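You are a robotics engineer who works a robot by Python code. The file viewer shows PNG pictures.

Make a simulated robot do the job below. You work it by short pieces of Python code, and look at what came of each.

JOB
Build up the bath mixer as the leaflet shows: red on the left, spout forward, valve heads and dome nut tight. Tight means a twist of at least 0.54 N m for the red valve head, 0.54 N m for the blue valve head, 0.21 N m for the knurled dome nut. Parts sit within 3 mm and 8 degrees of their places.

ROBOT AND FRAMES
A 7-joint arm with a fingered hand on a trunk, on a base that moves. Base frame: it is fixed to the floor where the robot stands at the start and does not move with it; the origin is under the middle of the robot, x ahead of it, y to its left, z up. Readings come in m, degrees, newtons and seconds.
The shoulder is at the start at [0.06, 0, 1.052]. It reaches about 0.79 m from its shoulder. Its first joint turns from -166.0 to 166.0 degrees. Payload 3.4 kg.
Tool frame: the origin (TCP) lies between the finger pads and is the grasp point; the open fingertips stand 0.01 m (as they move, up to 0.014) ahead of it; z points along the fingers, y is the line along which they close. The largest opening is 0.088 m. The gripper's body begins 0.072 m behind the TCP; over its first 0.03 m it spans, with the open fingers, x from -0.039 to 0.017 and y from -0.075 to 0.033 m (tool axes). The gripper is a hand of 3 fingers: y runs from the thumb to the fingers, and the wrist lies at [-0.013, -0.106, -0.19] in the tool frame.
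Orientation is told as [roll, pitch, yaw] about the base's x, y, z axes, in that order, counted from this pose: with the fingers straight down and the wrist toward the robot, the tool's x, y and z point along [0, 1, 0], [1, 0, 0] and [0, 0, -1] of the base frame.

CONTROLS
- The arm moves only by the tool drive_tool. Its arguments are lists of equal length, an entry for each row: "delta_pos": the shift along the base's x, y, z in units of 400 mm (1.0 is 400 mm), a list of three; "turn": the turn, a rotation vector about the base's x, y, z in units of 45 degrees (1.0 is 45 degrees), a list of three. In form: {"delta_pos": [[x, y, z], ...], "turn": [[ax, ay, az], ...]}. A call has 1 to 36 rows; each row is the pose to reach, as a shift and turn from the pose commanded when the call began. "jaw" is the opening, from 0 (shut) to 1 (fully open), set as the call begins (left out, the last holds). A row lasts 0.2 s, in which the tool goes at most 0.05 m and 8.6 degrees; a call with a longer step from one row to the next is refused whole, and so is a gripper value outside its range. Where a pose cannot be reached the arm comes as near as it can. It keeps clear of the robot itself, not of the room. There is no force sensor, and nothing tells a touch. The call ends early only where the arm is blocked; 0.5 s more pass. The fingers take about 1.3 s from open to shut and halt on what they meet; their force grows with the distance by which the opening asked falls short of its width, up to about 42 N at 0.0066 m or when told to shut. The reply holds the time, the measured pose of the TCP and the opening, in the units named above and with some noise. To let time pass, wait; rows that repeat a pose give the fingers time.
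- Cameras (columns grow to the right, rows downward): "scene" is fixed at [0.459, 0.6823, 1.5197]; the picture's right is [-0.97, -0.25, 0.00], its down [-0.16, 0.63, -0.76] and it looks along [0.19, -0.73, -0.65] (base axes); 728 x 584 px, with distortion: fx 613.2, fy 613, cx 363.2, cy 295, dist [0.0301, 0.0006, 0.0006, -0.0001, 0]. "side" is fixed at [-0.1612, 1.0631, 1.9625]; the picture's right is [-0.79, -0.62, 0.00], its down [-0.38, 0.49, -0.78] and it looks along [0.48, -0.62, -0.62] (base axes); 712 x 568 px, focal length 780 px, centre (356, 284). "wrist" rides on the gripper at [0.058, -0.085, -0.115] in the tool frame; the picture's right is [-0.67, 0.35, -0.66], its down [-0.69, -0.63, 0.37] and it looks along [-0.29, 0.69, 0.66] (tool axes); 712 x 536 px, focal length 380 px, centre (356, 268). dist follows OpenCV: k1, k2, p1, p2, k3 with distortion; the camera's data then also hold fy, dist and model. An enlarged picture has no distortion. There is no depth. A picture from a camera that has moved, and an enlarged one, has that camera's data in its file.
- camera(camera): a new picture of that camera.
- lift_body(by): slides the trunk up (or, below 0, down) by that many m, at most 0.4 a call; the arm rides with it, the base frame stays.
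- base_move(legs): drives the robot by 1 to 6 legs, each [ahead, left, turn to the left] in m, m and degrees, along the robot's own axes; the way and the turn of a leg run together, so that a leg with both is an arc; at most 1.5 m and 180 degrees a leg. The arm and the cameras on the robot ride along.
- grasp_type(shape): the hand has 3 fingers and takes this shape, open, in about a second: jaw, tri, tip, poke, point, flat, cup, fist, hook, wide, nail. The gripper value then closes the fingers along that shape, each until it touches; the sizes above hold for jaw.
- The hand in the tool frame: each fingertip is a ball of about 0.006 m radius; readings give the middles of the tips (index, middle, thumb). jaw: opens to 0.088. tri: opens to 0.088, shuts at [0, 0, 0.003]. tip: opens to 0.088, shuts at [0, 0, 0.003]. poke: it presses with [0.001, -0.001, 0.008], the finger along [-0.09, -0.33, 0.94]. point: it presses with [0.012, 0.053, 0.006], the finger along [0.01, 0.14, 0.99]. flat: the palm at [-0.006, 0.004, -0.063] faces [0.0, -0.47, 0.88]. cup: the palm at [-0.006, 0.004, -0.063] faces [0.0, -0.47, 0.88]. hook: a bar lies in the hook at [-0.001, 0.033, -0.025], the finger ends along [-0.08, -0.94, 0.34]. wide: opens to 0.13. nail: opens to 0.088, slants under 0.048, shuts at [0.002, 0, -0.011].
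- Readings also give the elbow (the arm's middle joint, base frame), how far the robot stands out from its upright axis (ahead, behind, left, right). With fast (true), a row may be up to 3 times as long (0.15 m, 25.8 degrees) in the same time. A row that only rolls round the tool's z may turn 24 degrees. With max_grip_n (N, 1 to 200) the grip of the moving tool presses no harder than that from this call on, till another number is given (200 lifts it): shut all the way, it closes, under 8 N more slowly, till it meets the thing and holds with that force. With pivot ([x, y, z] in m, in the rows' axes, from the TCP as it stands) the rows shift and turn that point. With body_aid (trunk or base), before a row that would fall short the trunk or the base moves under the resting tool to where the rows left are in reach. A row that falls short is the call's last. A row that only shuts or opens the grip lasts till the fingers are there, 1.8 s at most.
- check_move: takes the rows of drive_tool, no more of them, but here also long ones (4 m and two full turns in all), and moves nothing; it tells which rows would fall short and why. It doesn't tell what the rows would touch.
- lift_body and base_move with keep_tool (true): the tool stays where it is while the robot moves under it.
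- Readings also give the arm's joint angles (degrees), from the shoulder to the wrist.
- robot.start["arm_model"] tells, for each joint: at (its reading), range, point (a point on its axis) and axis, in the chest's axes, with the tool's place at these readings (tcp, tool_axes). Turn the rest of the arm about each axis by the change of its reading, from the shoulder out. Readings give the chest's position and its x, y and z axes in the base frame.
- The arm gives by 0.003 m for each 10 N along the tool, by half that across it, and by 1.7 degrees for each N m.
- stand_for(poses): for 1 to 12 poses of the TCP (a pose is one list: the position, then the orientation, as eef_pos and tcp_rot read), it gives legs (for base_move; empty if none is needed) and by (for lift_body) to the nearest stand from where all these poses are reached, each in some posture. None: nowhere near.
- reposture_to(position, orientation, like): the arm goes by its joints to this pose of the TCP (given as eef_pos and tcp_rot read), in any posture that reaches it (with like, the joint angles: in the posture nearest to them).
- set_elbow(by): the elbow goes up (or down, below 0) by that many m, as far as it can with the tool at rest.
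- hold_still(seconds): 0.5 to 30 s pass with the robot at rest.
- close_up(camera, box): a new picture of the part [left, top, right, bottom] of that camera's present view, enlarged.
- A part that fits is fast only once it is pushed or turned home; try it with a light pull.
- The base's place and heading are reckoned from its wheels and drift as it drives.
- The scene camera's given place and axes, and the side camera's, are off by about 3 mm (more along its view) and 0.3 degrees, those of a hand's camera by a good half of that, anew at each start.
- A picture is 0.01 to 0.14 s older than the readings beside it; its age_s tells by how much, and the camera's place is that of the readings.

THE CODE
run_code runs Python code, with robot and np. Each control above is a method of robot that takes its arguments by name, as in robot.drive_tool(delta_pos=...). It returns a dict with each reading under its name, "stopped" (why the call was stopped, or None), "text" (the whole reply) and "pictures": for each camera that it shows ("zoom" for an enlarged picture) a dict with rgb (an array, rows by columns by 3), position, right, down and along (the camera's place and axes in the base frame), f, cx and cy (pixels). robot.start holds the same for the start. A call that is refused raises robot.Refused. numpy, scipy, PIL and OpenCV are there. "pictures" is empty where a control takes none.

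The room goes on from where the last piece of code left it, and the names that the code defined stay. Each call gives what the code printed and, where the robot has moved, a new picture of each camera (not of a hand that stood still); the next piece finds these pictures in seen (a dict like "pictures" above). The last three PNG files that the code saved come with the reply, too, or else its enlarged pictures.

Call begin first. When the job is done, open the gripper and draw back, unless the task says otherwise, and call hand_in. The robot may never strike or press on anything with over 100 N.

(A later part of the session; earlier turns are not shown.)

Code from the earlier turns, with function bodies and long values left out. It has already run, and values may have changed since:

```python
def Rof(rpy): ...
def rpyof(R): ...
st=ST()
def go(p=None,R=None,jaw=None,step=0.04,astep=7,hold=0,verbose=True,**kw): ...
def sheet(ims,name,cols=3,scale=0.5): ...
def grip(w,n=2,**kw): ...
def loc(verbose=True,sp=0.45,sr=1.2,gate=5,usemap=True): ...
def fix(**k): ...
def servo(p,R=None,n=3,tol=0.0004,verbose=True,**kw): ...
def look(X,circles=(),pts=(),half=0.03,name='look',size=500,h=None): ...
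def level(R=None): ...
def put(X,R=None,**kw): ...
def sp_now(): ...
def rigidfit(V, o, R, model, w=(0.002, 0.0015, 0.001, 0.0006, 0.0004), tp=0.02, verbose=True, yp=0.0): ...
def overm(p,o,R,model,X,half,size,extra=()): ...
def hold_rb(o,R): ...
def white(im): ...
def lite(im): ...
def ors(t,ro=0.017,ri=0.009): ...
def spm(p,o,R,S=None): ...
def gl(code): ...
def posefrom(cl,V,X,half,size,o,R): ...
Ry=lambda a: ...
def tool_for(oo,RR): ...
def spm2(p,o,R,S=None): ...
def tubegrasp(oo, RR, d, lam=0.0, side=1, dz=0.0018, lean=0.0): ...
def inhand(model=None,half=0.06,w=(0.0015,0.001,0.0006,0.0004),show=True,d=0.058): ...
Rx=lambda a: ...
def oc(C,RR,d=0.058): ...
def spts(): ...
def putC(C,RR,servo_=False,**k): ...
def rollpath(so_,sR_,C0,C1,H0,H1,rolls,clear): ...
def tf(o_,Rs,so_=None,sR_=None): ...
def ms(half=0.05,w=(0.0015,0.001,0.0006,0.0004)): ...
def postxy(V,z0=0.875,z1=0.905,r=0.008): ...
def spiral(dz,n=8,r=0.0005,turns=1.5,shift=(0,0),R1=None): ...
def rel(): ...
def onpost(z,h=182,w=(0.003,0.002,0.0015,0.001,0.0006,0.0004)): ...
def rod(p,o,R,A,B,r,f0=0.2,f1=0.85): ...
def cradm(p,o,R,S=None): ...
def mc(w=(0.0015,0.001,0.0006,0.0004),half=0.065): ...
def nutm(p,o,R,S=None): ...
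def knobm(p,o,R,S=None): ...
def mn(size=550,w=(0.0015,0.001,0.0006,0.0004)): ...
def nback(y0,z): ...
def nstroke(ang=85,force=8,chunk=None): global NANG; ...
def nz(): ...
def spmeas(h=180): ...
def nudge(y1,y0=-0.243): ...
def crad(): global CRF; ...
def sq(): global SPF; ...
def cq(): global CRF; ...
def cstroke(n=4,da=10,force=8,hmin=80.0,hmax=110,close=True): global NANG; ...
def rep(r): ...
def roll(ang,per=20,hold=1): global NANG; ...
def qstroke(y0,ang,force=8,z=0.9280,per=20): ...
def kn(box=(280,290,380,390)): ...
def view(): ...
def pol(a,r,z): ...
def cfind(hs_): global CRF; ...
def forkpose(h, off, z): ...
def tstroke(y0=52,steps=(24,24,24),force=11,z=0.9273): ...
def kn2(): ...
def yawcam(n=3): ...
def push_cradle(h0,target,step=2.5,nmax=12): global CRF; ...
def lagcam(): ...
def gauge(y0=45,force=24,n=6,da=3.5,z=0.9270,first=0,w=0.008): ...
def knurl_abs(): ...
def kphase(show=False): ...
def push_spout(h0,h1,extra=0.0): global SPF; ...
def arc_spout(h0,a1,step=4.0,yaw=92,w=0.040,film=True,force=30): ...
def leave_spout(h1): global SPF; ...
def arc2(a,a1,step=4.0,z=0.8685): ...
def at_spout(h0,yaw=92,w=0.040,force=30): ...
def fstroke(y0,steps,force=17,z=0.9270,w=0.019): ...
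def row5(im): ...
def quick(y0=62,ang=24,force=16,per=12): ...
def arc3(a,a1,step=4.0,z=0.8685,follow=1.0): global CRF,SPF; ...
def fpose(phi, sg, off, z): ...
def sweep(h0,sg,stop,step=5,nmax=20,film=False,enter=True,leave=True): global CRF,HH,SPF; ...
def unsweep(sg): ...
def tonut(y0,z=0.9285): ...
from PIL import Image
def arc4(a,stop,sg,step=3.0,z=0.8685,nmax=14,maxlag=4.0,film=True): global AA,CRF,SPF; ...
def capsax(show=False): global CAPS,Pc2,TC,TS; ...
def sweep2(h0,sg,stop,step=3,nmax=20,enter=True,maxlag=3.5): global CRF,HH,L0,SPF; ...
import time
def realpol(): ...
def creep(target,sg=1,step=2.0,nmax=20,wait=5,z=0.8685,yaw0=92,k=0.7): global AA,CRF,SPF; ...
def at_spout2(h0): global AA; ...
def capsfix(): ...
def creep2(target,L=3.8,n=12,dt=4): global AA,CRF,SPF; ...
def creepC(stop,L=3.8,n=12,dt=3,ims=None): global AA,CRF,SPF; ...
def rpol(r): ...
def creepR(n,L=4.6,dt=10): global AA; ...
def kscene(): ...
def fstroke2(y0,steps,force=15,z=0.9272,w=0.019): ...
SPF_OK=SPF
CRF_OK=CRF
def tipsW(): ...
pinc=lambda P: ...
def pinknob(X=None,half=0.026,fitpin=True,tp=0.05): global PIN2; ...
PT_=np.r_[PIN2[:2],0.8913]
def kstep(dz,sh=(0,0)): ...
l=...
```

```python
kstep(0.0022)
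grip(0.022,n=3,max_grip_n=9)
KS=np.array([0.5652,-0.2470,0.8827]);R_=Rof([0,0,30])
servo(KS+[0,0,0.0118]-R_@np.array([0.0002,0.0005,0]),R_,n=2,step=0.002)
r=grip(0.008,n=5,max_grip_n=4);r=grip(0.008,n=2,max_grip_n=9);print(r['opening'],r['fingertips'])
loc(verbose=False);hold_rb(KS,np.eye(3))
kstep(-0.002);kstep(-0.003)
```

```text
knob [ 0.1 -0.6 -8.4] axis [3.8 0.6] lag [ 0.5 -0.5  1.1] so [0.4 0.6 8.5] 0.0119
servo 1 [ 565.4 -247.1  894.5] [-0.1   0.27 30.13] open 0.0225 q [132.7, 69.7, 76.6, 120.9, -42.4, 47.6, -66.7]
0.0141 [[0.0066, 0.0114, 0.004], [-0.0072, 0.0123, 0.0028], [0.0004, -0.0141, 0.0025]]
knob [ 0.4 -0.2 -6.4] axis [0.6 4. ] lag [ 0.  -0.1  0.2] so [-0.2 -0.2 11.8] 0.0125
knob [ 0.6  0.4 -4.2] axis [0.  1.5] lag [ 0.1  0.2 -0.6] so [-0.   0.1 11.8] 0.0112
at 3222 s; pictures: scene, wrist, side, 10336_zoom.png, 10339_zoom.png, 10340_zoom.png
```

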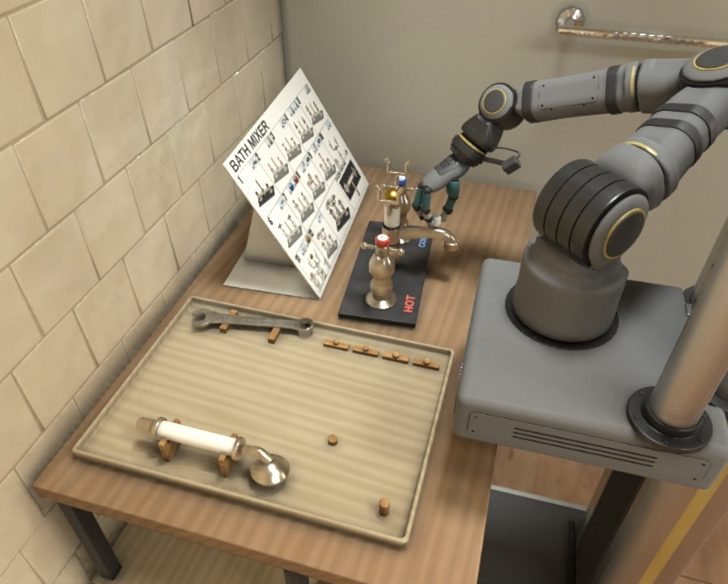

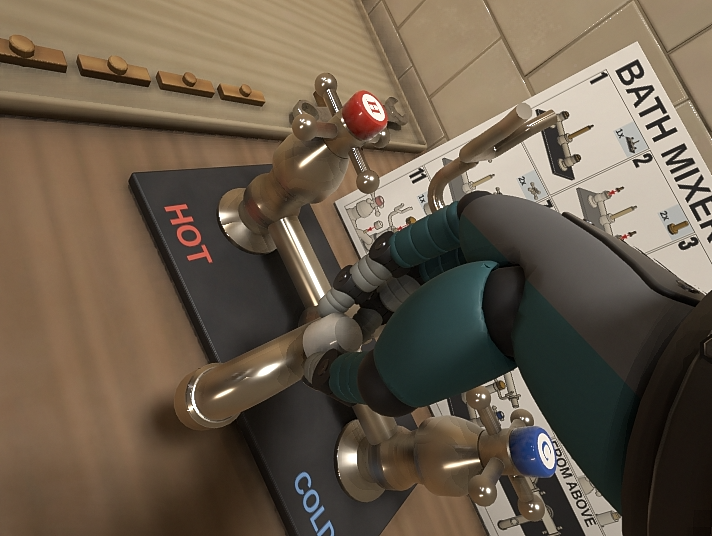

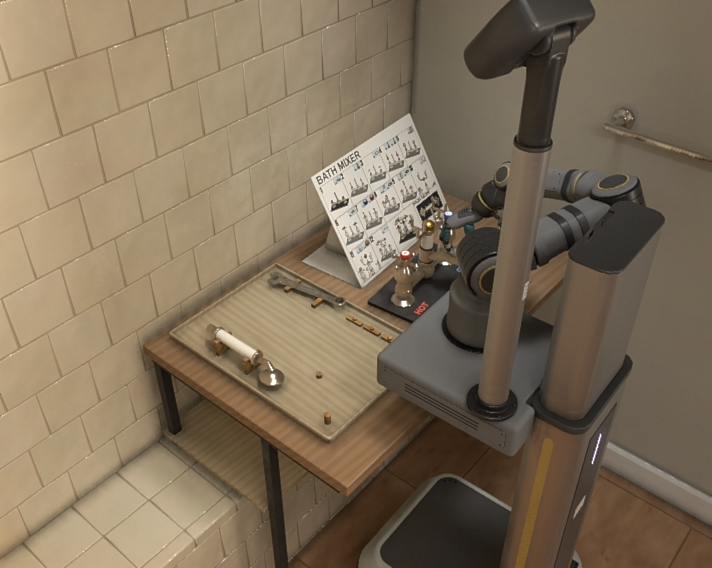

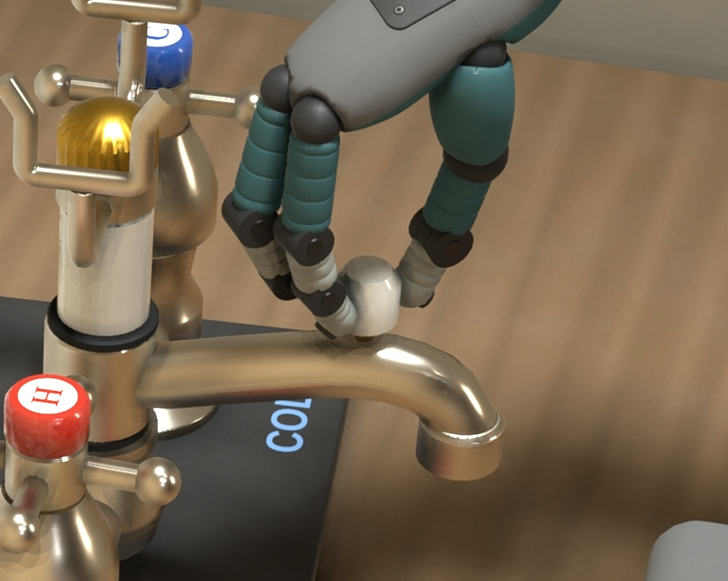

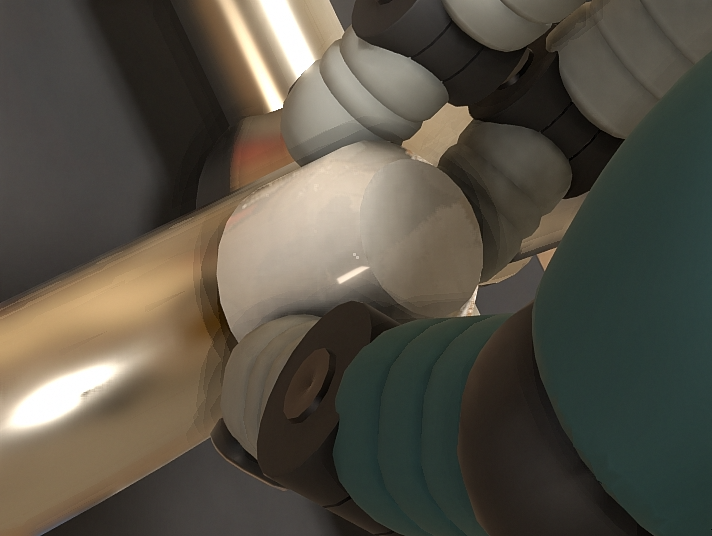

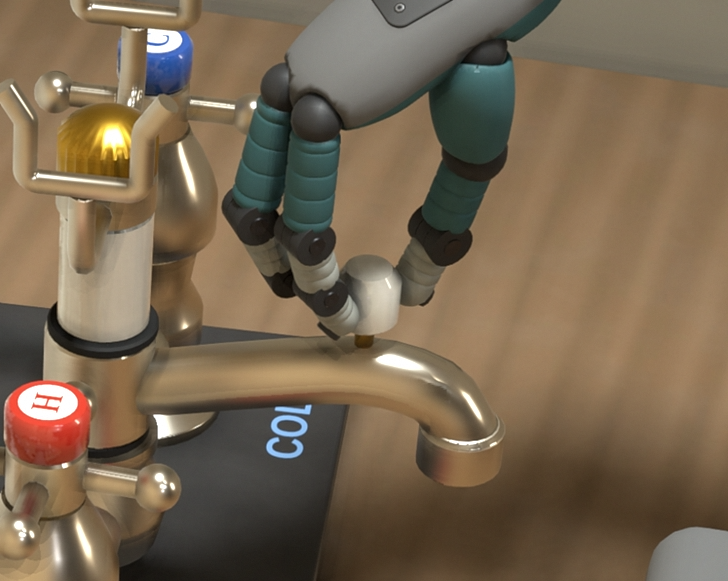

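```python
go(st.p+[0,0,0.008],step=0.002,verbose=False);go(st.p+[0,0,0.018],step=0.006,hold=2,verbose=False)
o,R=pinknob()
fix(verbose=False);R_=level()
PT_=np.array([0.5651,-0.2470,0.8913])
put(PT_+[0,0,0.006],R_,n=2,step=0.006)
o,R=pinknob(fitpin=False)
fix(verbose=False);R_=level()
put(PT_+[0,0,0.0012],R_,n=3,step=0.002,tol=0.0003)
e=PT_-sp_now()[0];print(np.round(e*1e3,2))
spiral(0.0045,n=8,r=0.0004,shift=e[:2])
o,R=pinknob(fitpin=False)
```

```text
rigid [ 565.86 -246.34  914.11] ypr [-0.11  0.53 -1.68] n 132 med 0.086
fitp [ 565.35 -246.93  890.71   -0.      0.  ] n 91 med 0.089
knob-pin [ 0.5   0.59 23.4 ] axis [0.5 1.7] so [-0.1  0.2 12. ] ha [ 0.019  0.016 -1.   ]
servo 1 [ 564.4 -247.6  909.4] [ 1.2  -0.79 30.12] open 0.0143 q [133.4, 69.4, 78.7, 119.8, -39.4, 50.5, -67.2]
rigid [ 564.19 -247.04  898.16] ypr [-0.06  2.08  1.33] n 134 med 0.045
knob-pin [-1.16 -0.1   7.45] axis [ 2.1 -1.3] so [ 0.5 -0.  11.4] ha [-0.017  0.033 -0.999]
servo 2 [ 565.6 -247.8  904.5] [-1.07 -1.84 30.07] open 0.0142 q [134.8, 70.4, 78.2, 121.1, -40.5, 48.0, -68.8]
[-0.63  0.39 -1.85]
lag [-0.8 -0.2  1.1]
rigid [ 564.76 -247.32  890.42] ypr [-0.11 -3.84 -0.1 ] n 128 med 0.067
knob-pin [-0.59 -0.39 -0.29] axis [-3.8  0.1] so [ 0.2  0.4 10.7] ha [ 0.016 -0.024 -1.   ]
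at 3230 s; pictures: scene, wrist, side, look.png
```

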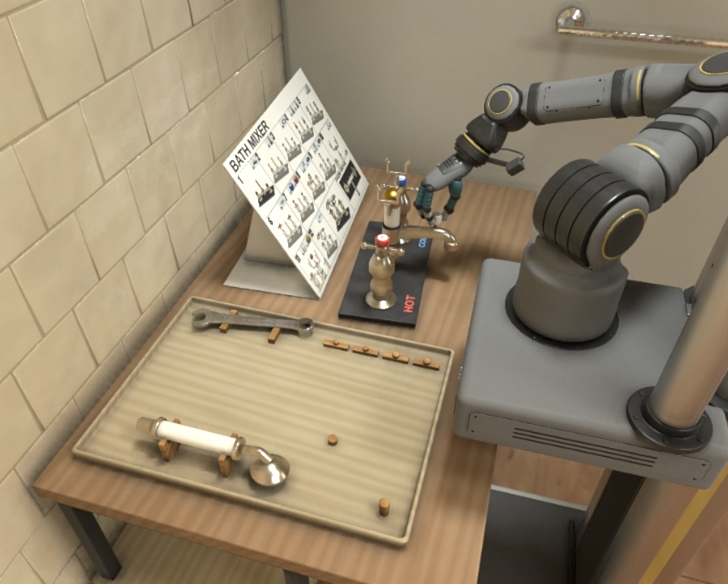

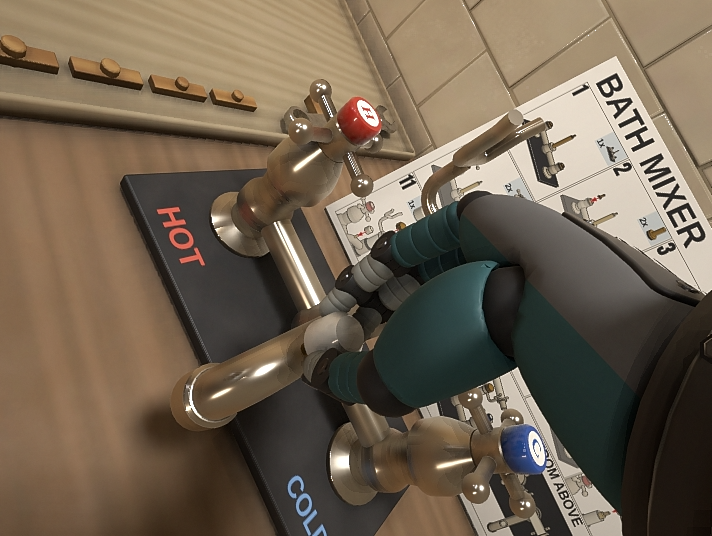

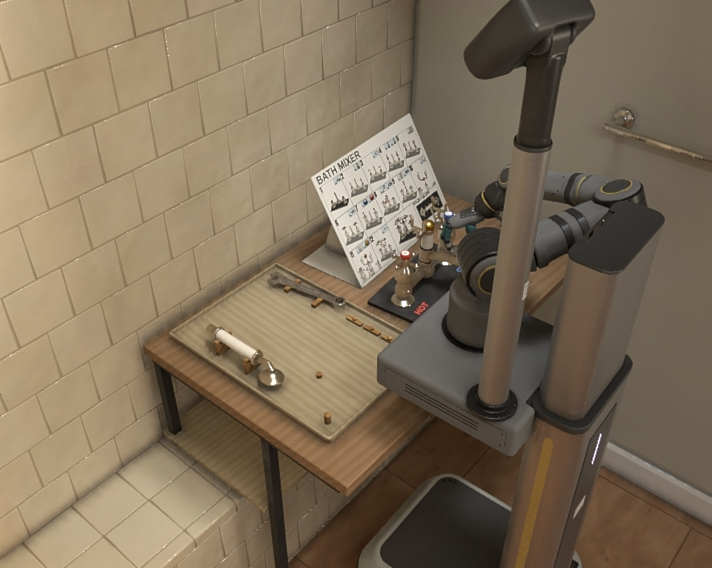

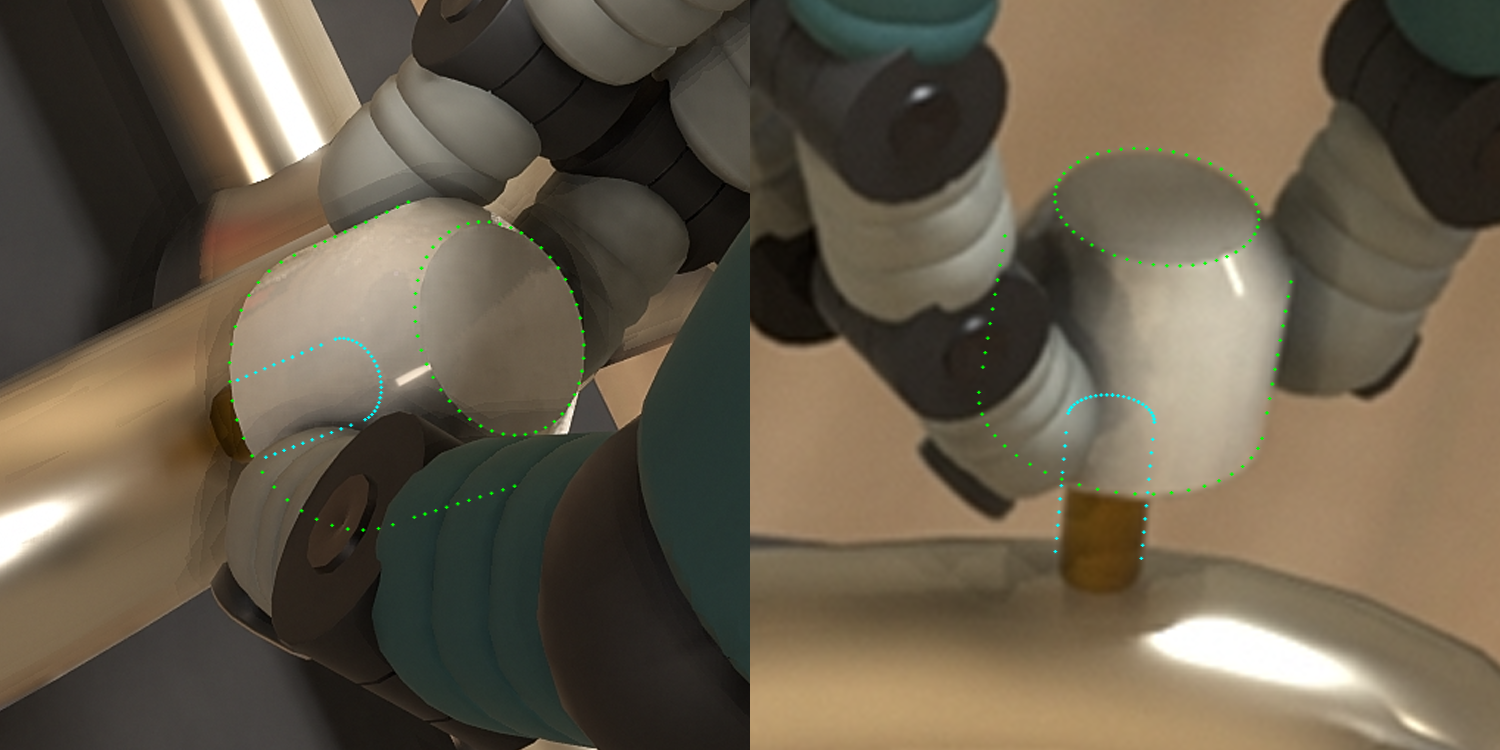

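```python
spiral(0.0005,n=8,r=0.0004,shift=(0.0007,0.0003))
kstep(0.0)
if sp_now()[0][2]<PT_[2]-0.0012:
    for i in range(4):
        l=kstep(0.002)
        if l>2.2: break
o,R=pinknob(fitpin=False)
```

```text
lag [-1.  -0.5 -0.7]
knob [ 0.1 -0.2 -4.1] axis [-2.7 -0.1] lag [-0.9 -0.6 -1. ] so [ 0.4  0.2 11.4] 0.0126
knob [ 0.   0.1 -6.3] axis [-4.3 -0.2] lag [-1.  -0.4 -1.7] so [ 0.5  0.3 10.9] 0.0126
knob [-0.1  0.5 -7.4] axis [-2.5 -1.1] lag [-1.4 -0.2 -0.6] so [ 0.6  0.7 11.1] 0.0128
knob [ 0.1 -0.8 -8.6] axis [-2.5  1.8] lag [-1.2 -1.3  0.3] so [ 0.3  0.6 11.1] 0.0128
knob [ 0.1 -0.5 -8.3] axis [-0.7  1.3] lag [-0.9 -1.   1.9] so [ 0.4  0.3 10.4] 0.0128
rigid [ 565.21 -247.52  883.06] ypr [-0.08 -0.54 -1.17] n 126 med 0.07
knob-pin [-0.14 -0.59 -7.65] axis [-0.5  1.2] so [ 0.5  0.3 10.4] ha [ 0.003  0.035 -0.999]
at 3236 s; pictures: scene, wrist, side, look.png
```

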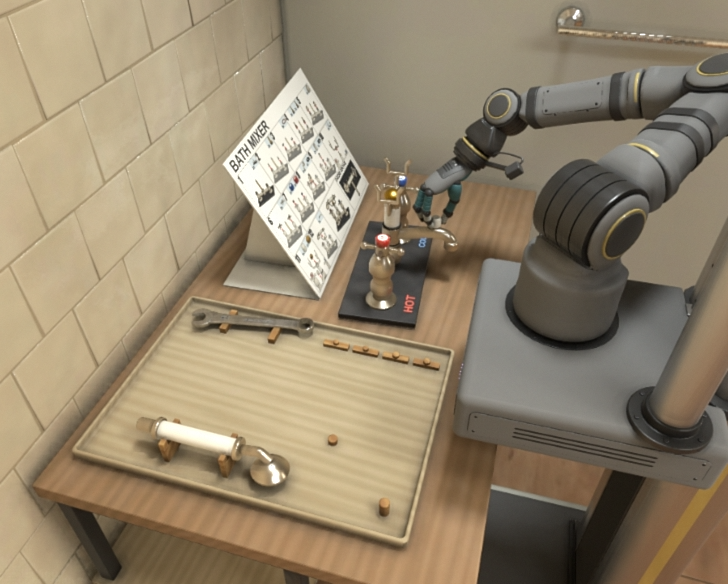

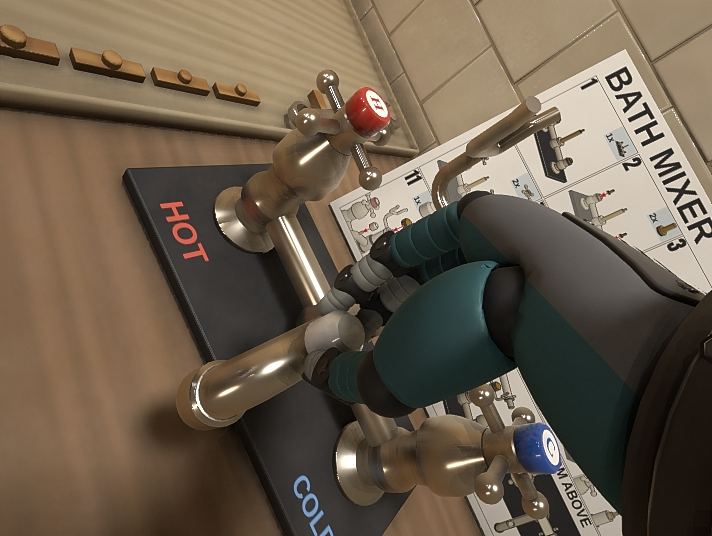

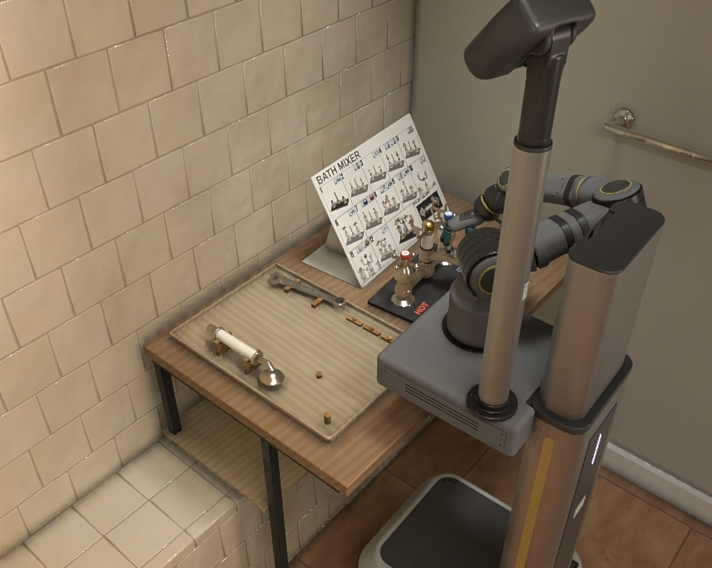

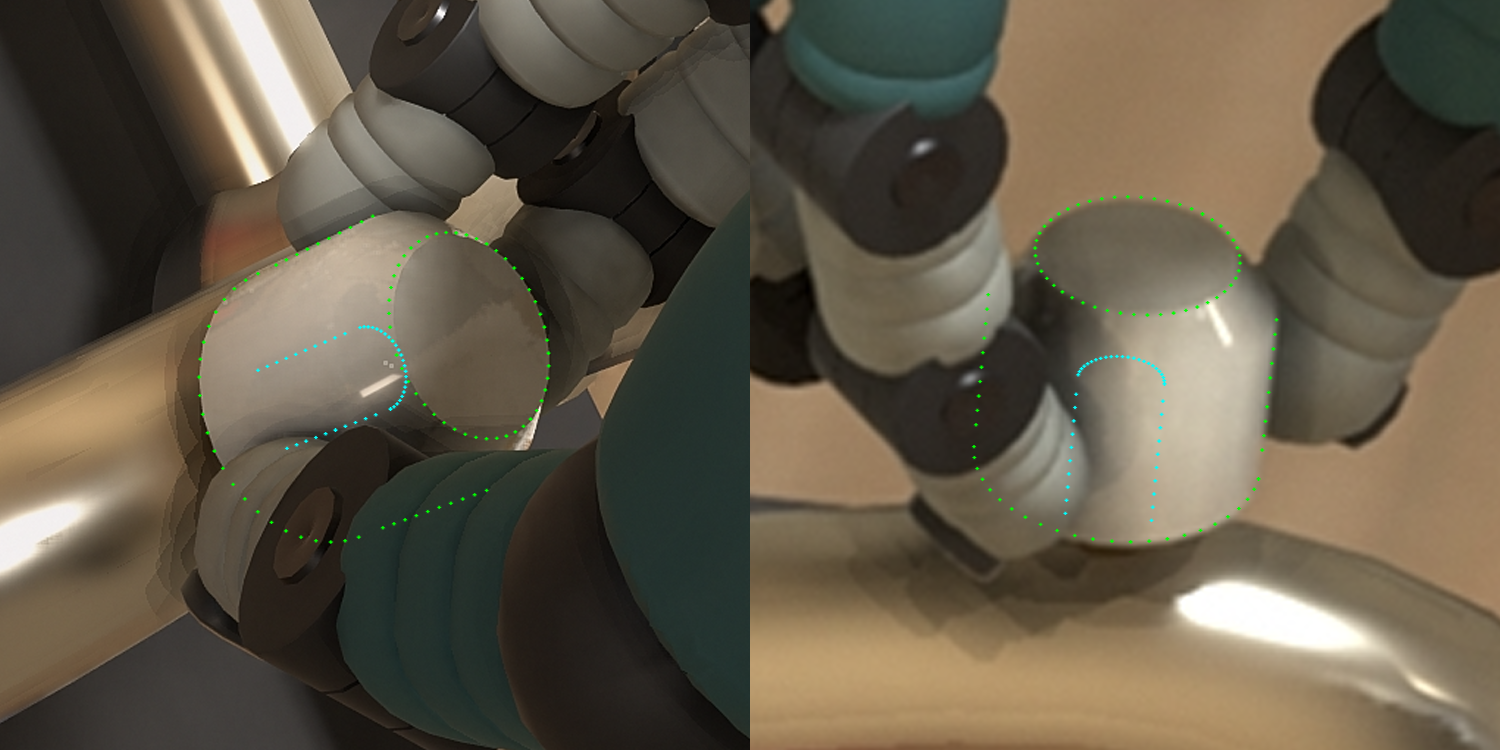

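```python
r=grip(0.008,n=1,max_grip_n=14)
for i in range(3):
    l=kstep(0.0018)
    if l>3.9: break
for i in range(8):
    l=kstep(-0.003 if l>2.0 else -0.001)
    if l<-1.9 or sp_now()[0][2]>PT_[2]-0.0072: break
```

```text
knob [ 0.1 -0.7 -8.4] axis [-0.6  1. ] lag [-0.8 -1.2  2.8] so [0.5 0.3 9.7] 0.0123
knob [ 0.2 -0.9 -8.3] axis [-0.8  2.2] lag [-0.5 -1.2  4.1] so [0.5 0.  9. ] 0.0125
knob [ 0.3 -0.6 -8.4] axis [-1.5  1.6] lag [-0.2 -1.2  1.3] so [ 0.8 -0.   9.3] 0.0123
knob [ 0.1 -0.4 -8.3] axis [-0.6  0.4] lag [-0.5 -1.1  0.4] so [0.8 0.1 9.3] 0.0127
knob [ 0.2 -0.8 -8.3] axis [-0.4  0.5] lag [-0.6 -1.4 -0.2] so [0.6 0.2 9.7] 0.0127
knob [ 0.2 -1.1 -8.2] axis [-0.5  1.1] lag [-0.7 -1.5 -0.7] so [ 0.5  0.2 10.1] 0.0127
knob [ 0.2 -1.  -8. ] axis [-0.6  1.4] lag [-0.8 -1.4 -1. ] so [ 0.3  0.3 10.6] 0.0123
knob [ 0.3 -0.7 -7.7] axis [-1.   1.6] lag [-0.7 -1.  -1.2] so [ 0.3  0.2 11.1] 0.0122
knob [ 0.2 -0.6 -7.6] axis [-0.6  1.3] lag [-0.6 -0.9 -2. ] so [ 0.4  0.1 11.2] 0.0123
at 3242 s; pictures: scene, wrist, side, 10430_zoom.png, 10433_zoom.png, 10434_zoom.png
```

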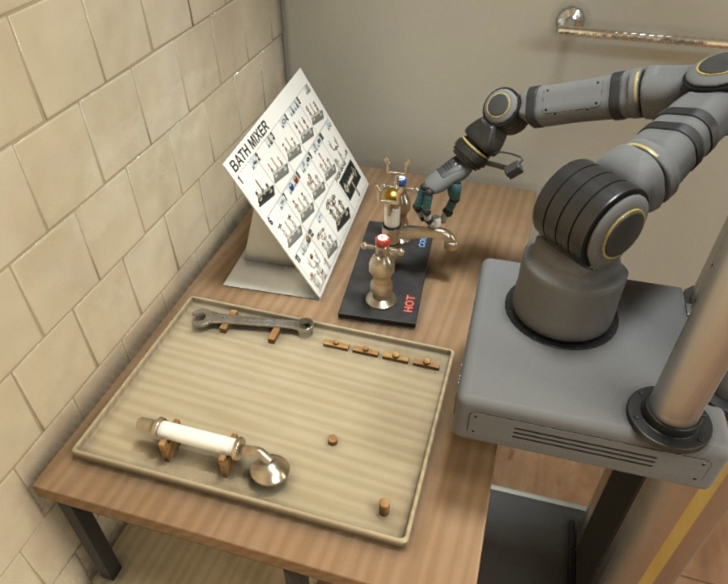

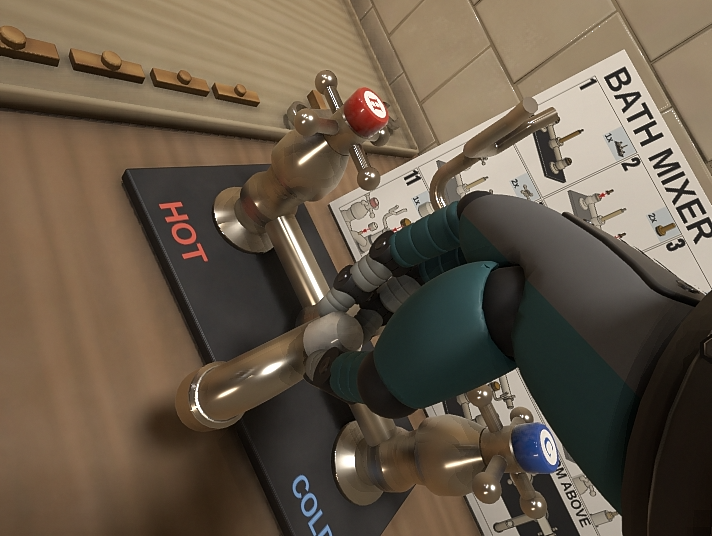

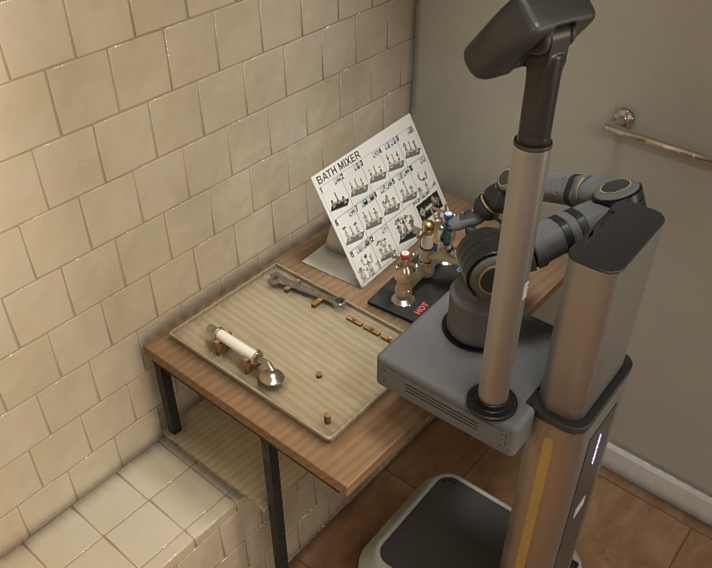

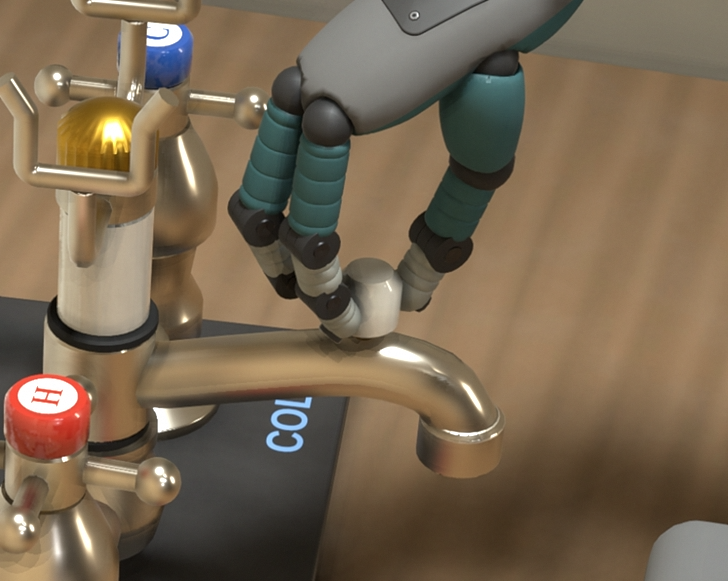

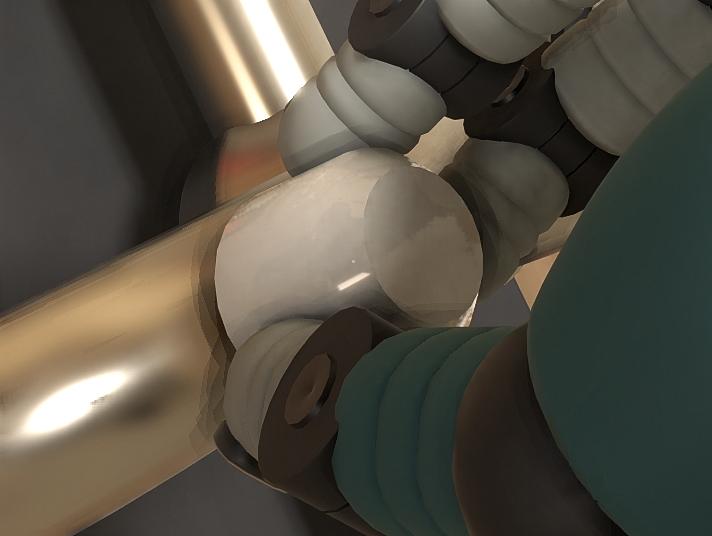

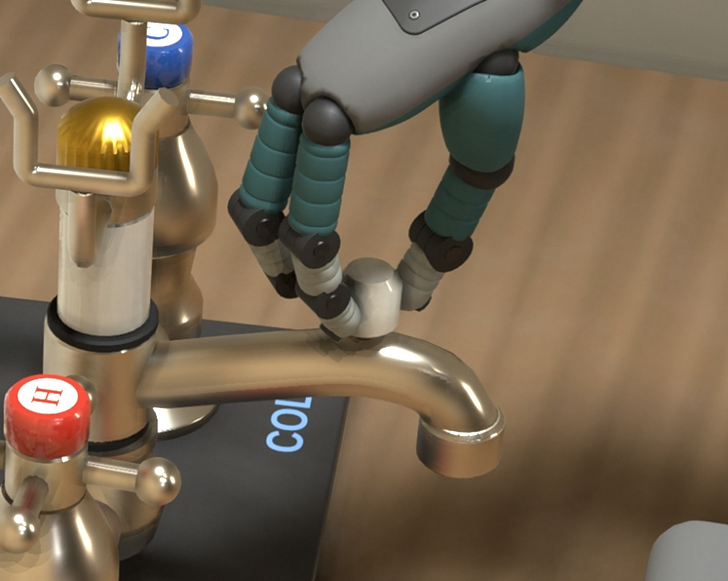

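```python
l=kstep(-0.0008)
l=kstep(0.0)
```

```text
knob [ 0.3 -0.8 -7.7] axis [-0.6  1.2] lag [-0.5 -1.1 -2.7] so [ 0.4  0.  11.5] 0.0122
knob [ 0.2 -0.6 -7.7] axis [-0.4  1. ] lag [-0.5 -1.  -2.6] so [ 0.5  0.  11.5] 0.0122
at 3243 s; pictures: scene, wrist, side, 10439_zoom.png, 10442_zoom.png, 10443_zoom.png
```

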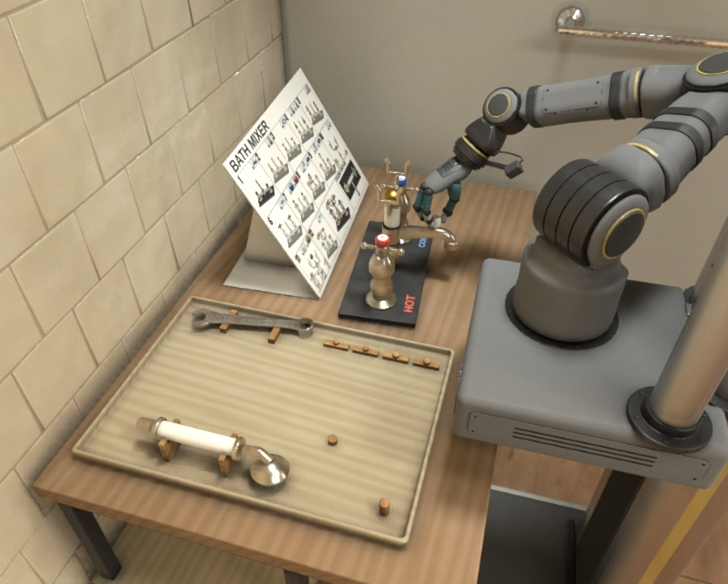

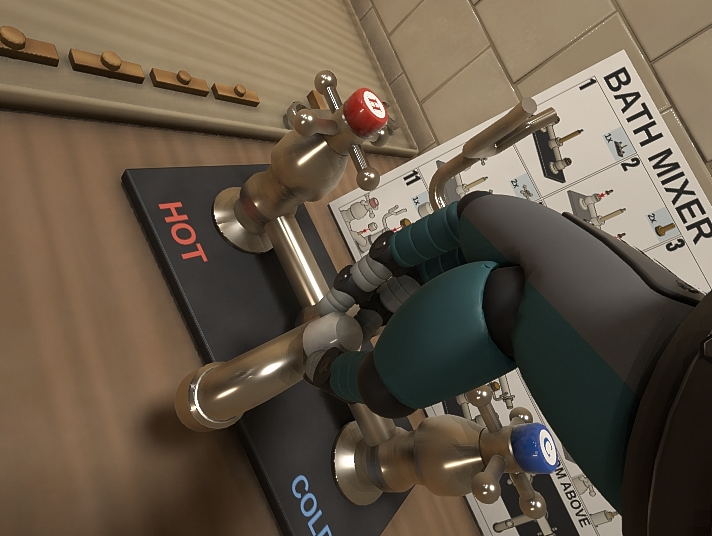

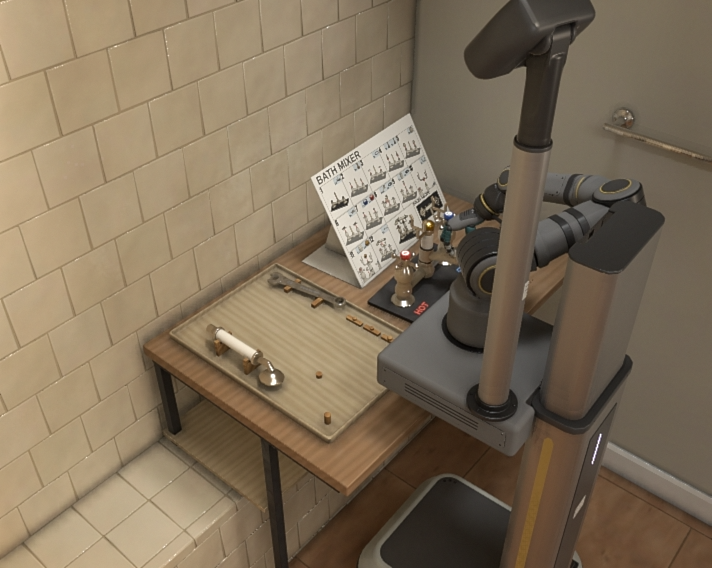

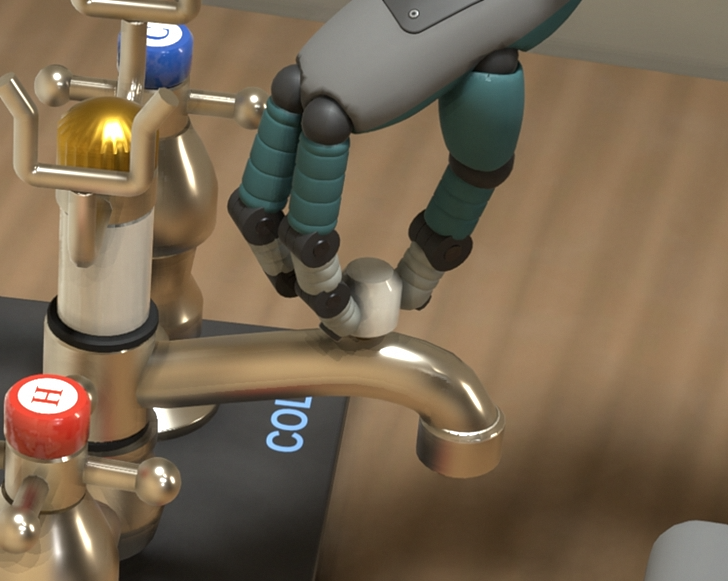

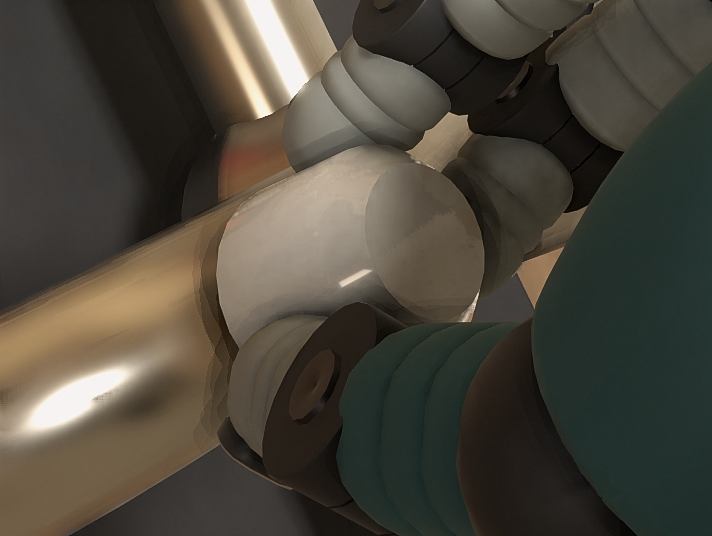

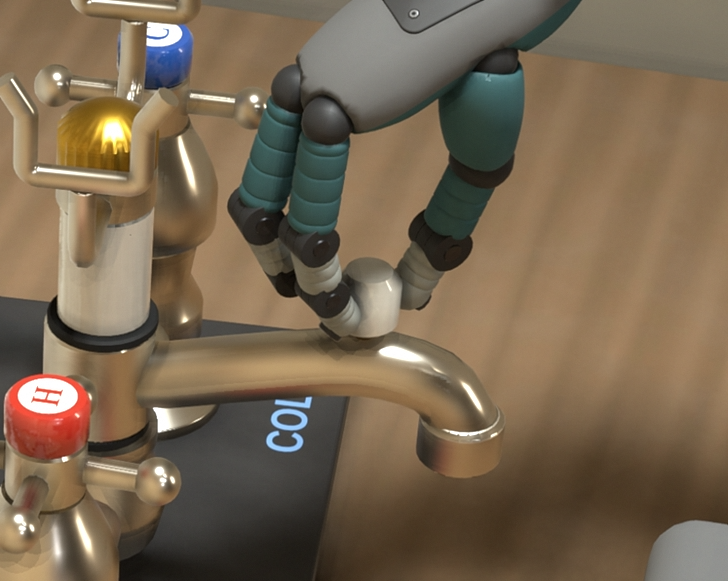

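```python
go(st.p+[0,0,-0.003],step=0.001,hold=1,verbose=False)
grip(0.03,n=5,max_grip_n=10)
go(st.p+[0,0,0.03],step=0.01,verbose=False);fix(verbose=False)
go(st.p+[0,0,0.09],verbose=False)
SPF=SPF_OK;CRF=CRF_OK
hc,hs=view()
X=np.array([0.5652,-0.2475,0.891]);V=look(X,half=0.025,name=None)
o,R=rigidfit(V[:2],np.array([0.5652,-0.2475,0.883]),np.eye(3),knobm,tp=0.1,yp=1.0)
print('knob in spout frame',np.round(SPF[1].T@(o-SPF[0])*1e3,1))
Image.fromarray(kscene()).save('film.png')
sheet([overm(p,o,R,knobm,X,0.025,500) for p in V],'knob',3,1)
```

```text
VIEW cradle [93.56 -0.39  0.31] 927.1 spout [182.62  -0.93  -0.51] 871.6
rigid [ 565.21 -247.66  883.11] ypr [0.   0.06 0.18] n 186 med 0.045
knob in spout frame [80.7  0.  10.2]
at 3251 s; pictures: scene, wrist, side, look.png, film.png, knob.png
```

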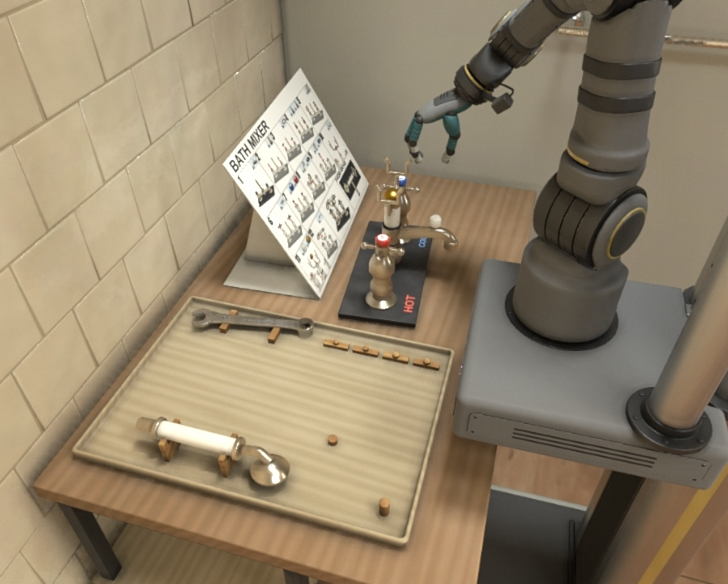

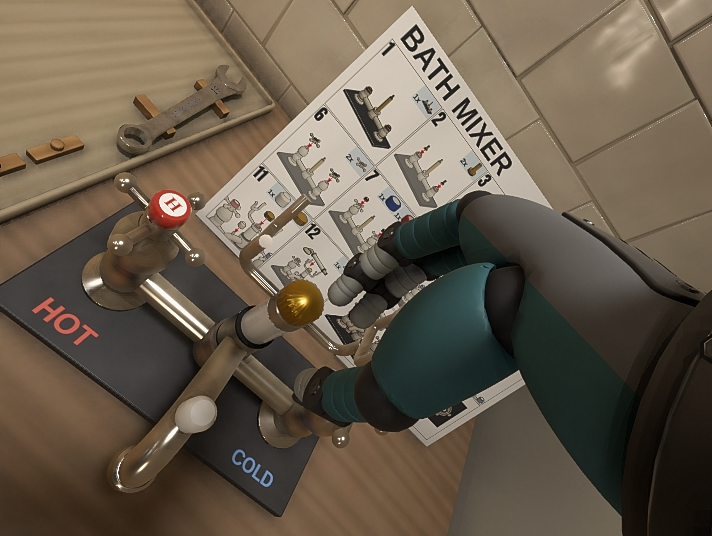

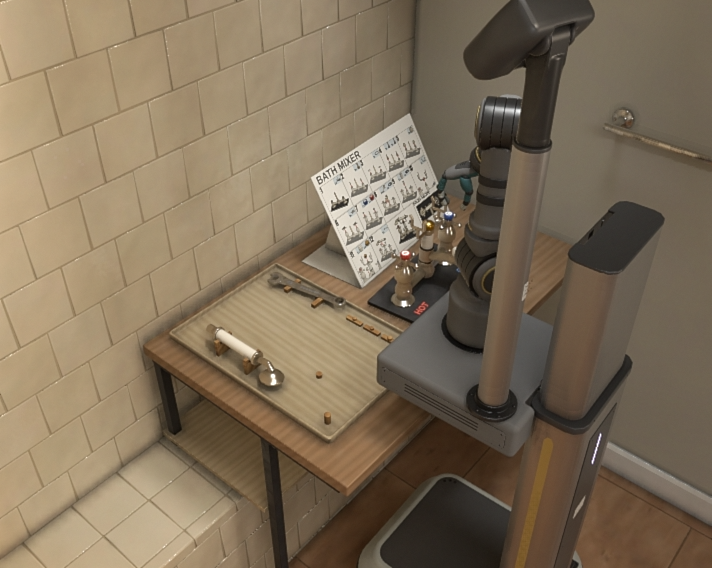

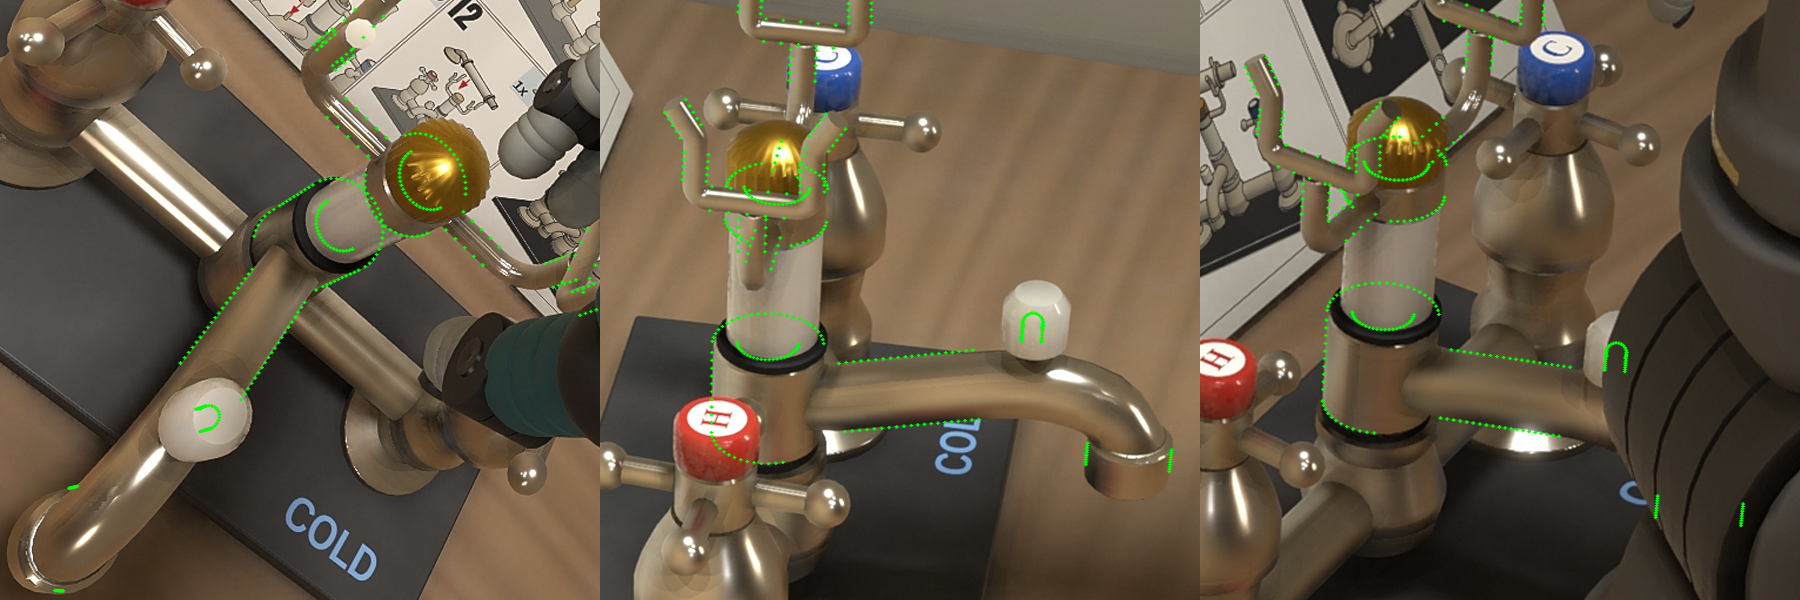

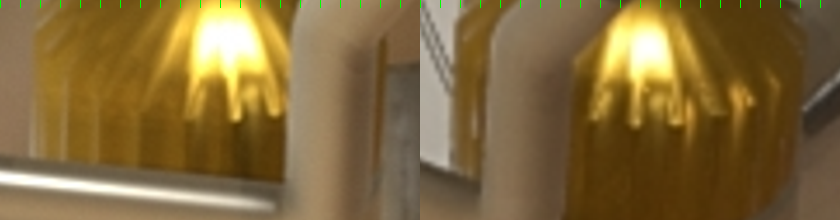

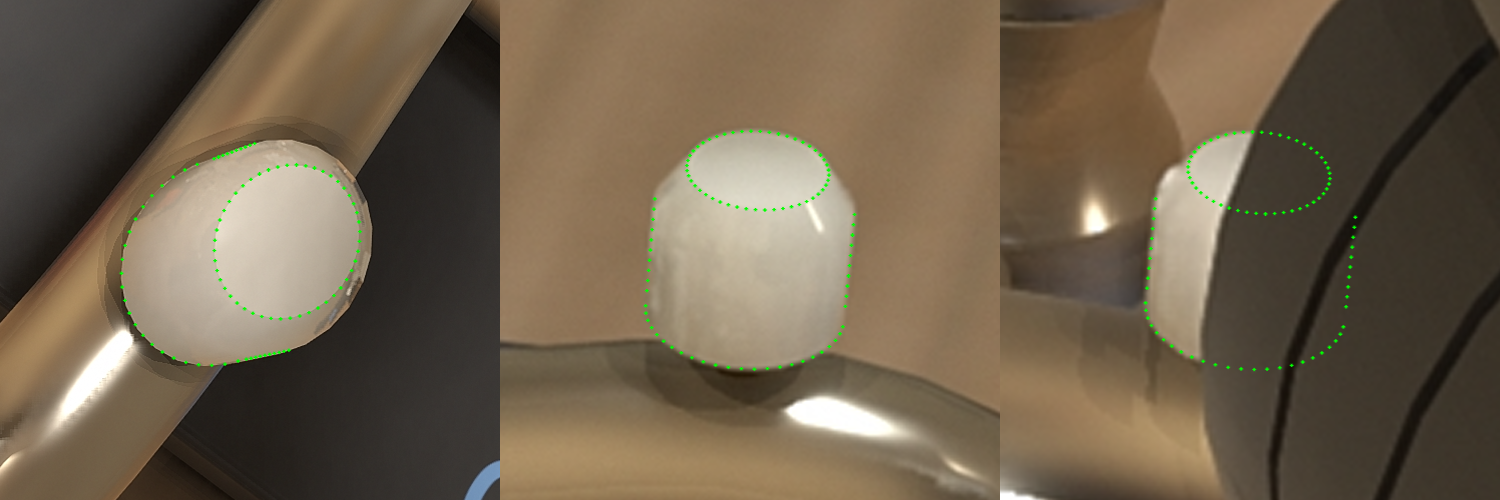

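```python
t0=time.time()
grip(0.036,n=2,max_grip_n=14)
tonut(38,0.9272);ims=[kscene()]
y_free=yawcam(3).mean()-rpyof(st.R)[2]
r=grip(0.019,n=2,max_grip_n=13);print(r['opening'],r['fingertips']);ims.append(kscene())
for a in (5,5,5,5):
    r=roll(a,5.1,hold=2);ims.append(kscene());t=np.array(r['fingertips']);lc=yawcam(2).mean()-rpyof(st.R)[2]-y_free
    print('lagcam %.2f'%lc,'reading lag %.2f'%(r['tcp_rot'][2]-rpyof(st.R)[2]),'tipx',np.round(t[:,0]*1e3,1),'open',r['opening'])
    if lc>0.62 or abs(t[2,0])>0.0035: break
a=yawcam(3);y1=st.last['tcp_rot'][2];r=grip(0.036,n=3);b=yawcam(3);print('springback cam %.2f'%(a.mean()-b.mean()),'reading %.2f'%(y1-r['tcp_rot'][2]),'-> %.2f N m'%((a.mean()-b.mean())/1.7))
ims.append(kscene())
if len(ims)%2: ims.append(ims[-1]*0)
k=len(ims)//2;Image.fromarray(np.hstack([np.vstack(ims[:k]),np.vstack(ims[k:])])).save('film.png')
print(time.time()-t0)
```

```text
0.0256 [[0.0085, 0.0178, 0.0026], [-0.0084, 0.018, 0.0034], [-0.0002, -0.0178, 0.0019]]
lagcam 0.51 reading lag 0.54 tipx [ 7.7 -6.9 -0.6] open 0.0223
lagcam 0.57 reading lag 0.74 tipx [ 7.7 -6.9 -0.6] open 0.0224
lagcam 0.47 reading lag 0.44 tipx [ 7.7 -6.9 -2.1] open 0.0216
lagcam 0.78 reading lag 0.74 tipx [ 8.4 -6.9 -2.3] open 0.0216
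springback cam 0.44 reading 0.40 -> 0.26 N m
56.61758828163147
at 3264 s; pictures: scene, wrist, side, film.png
```

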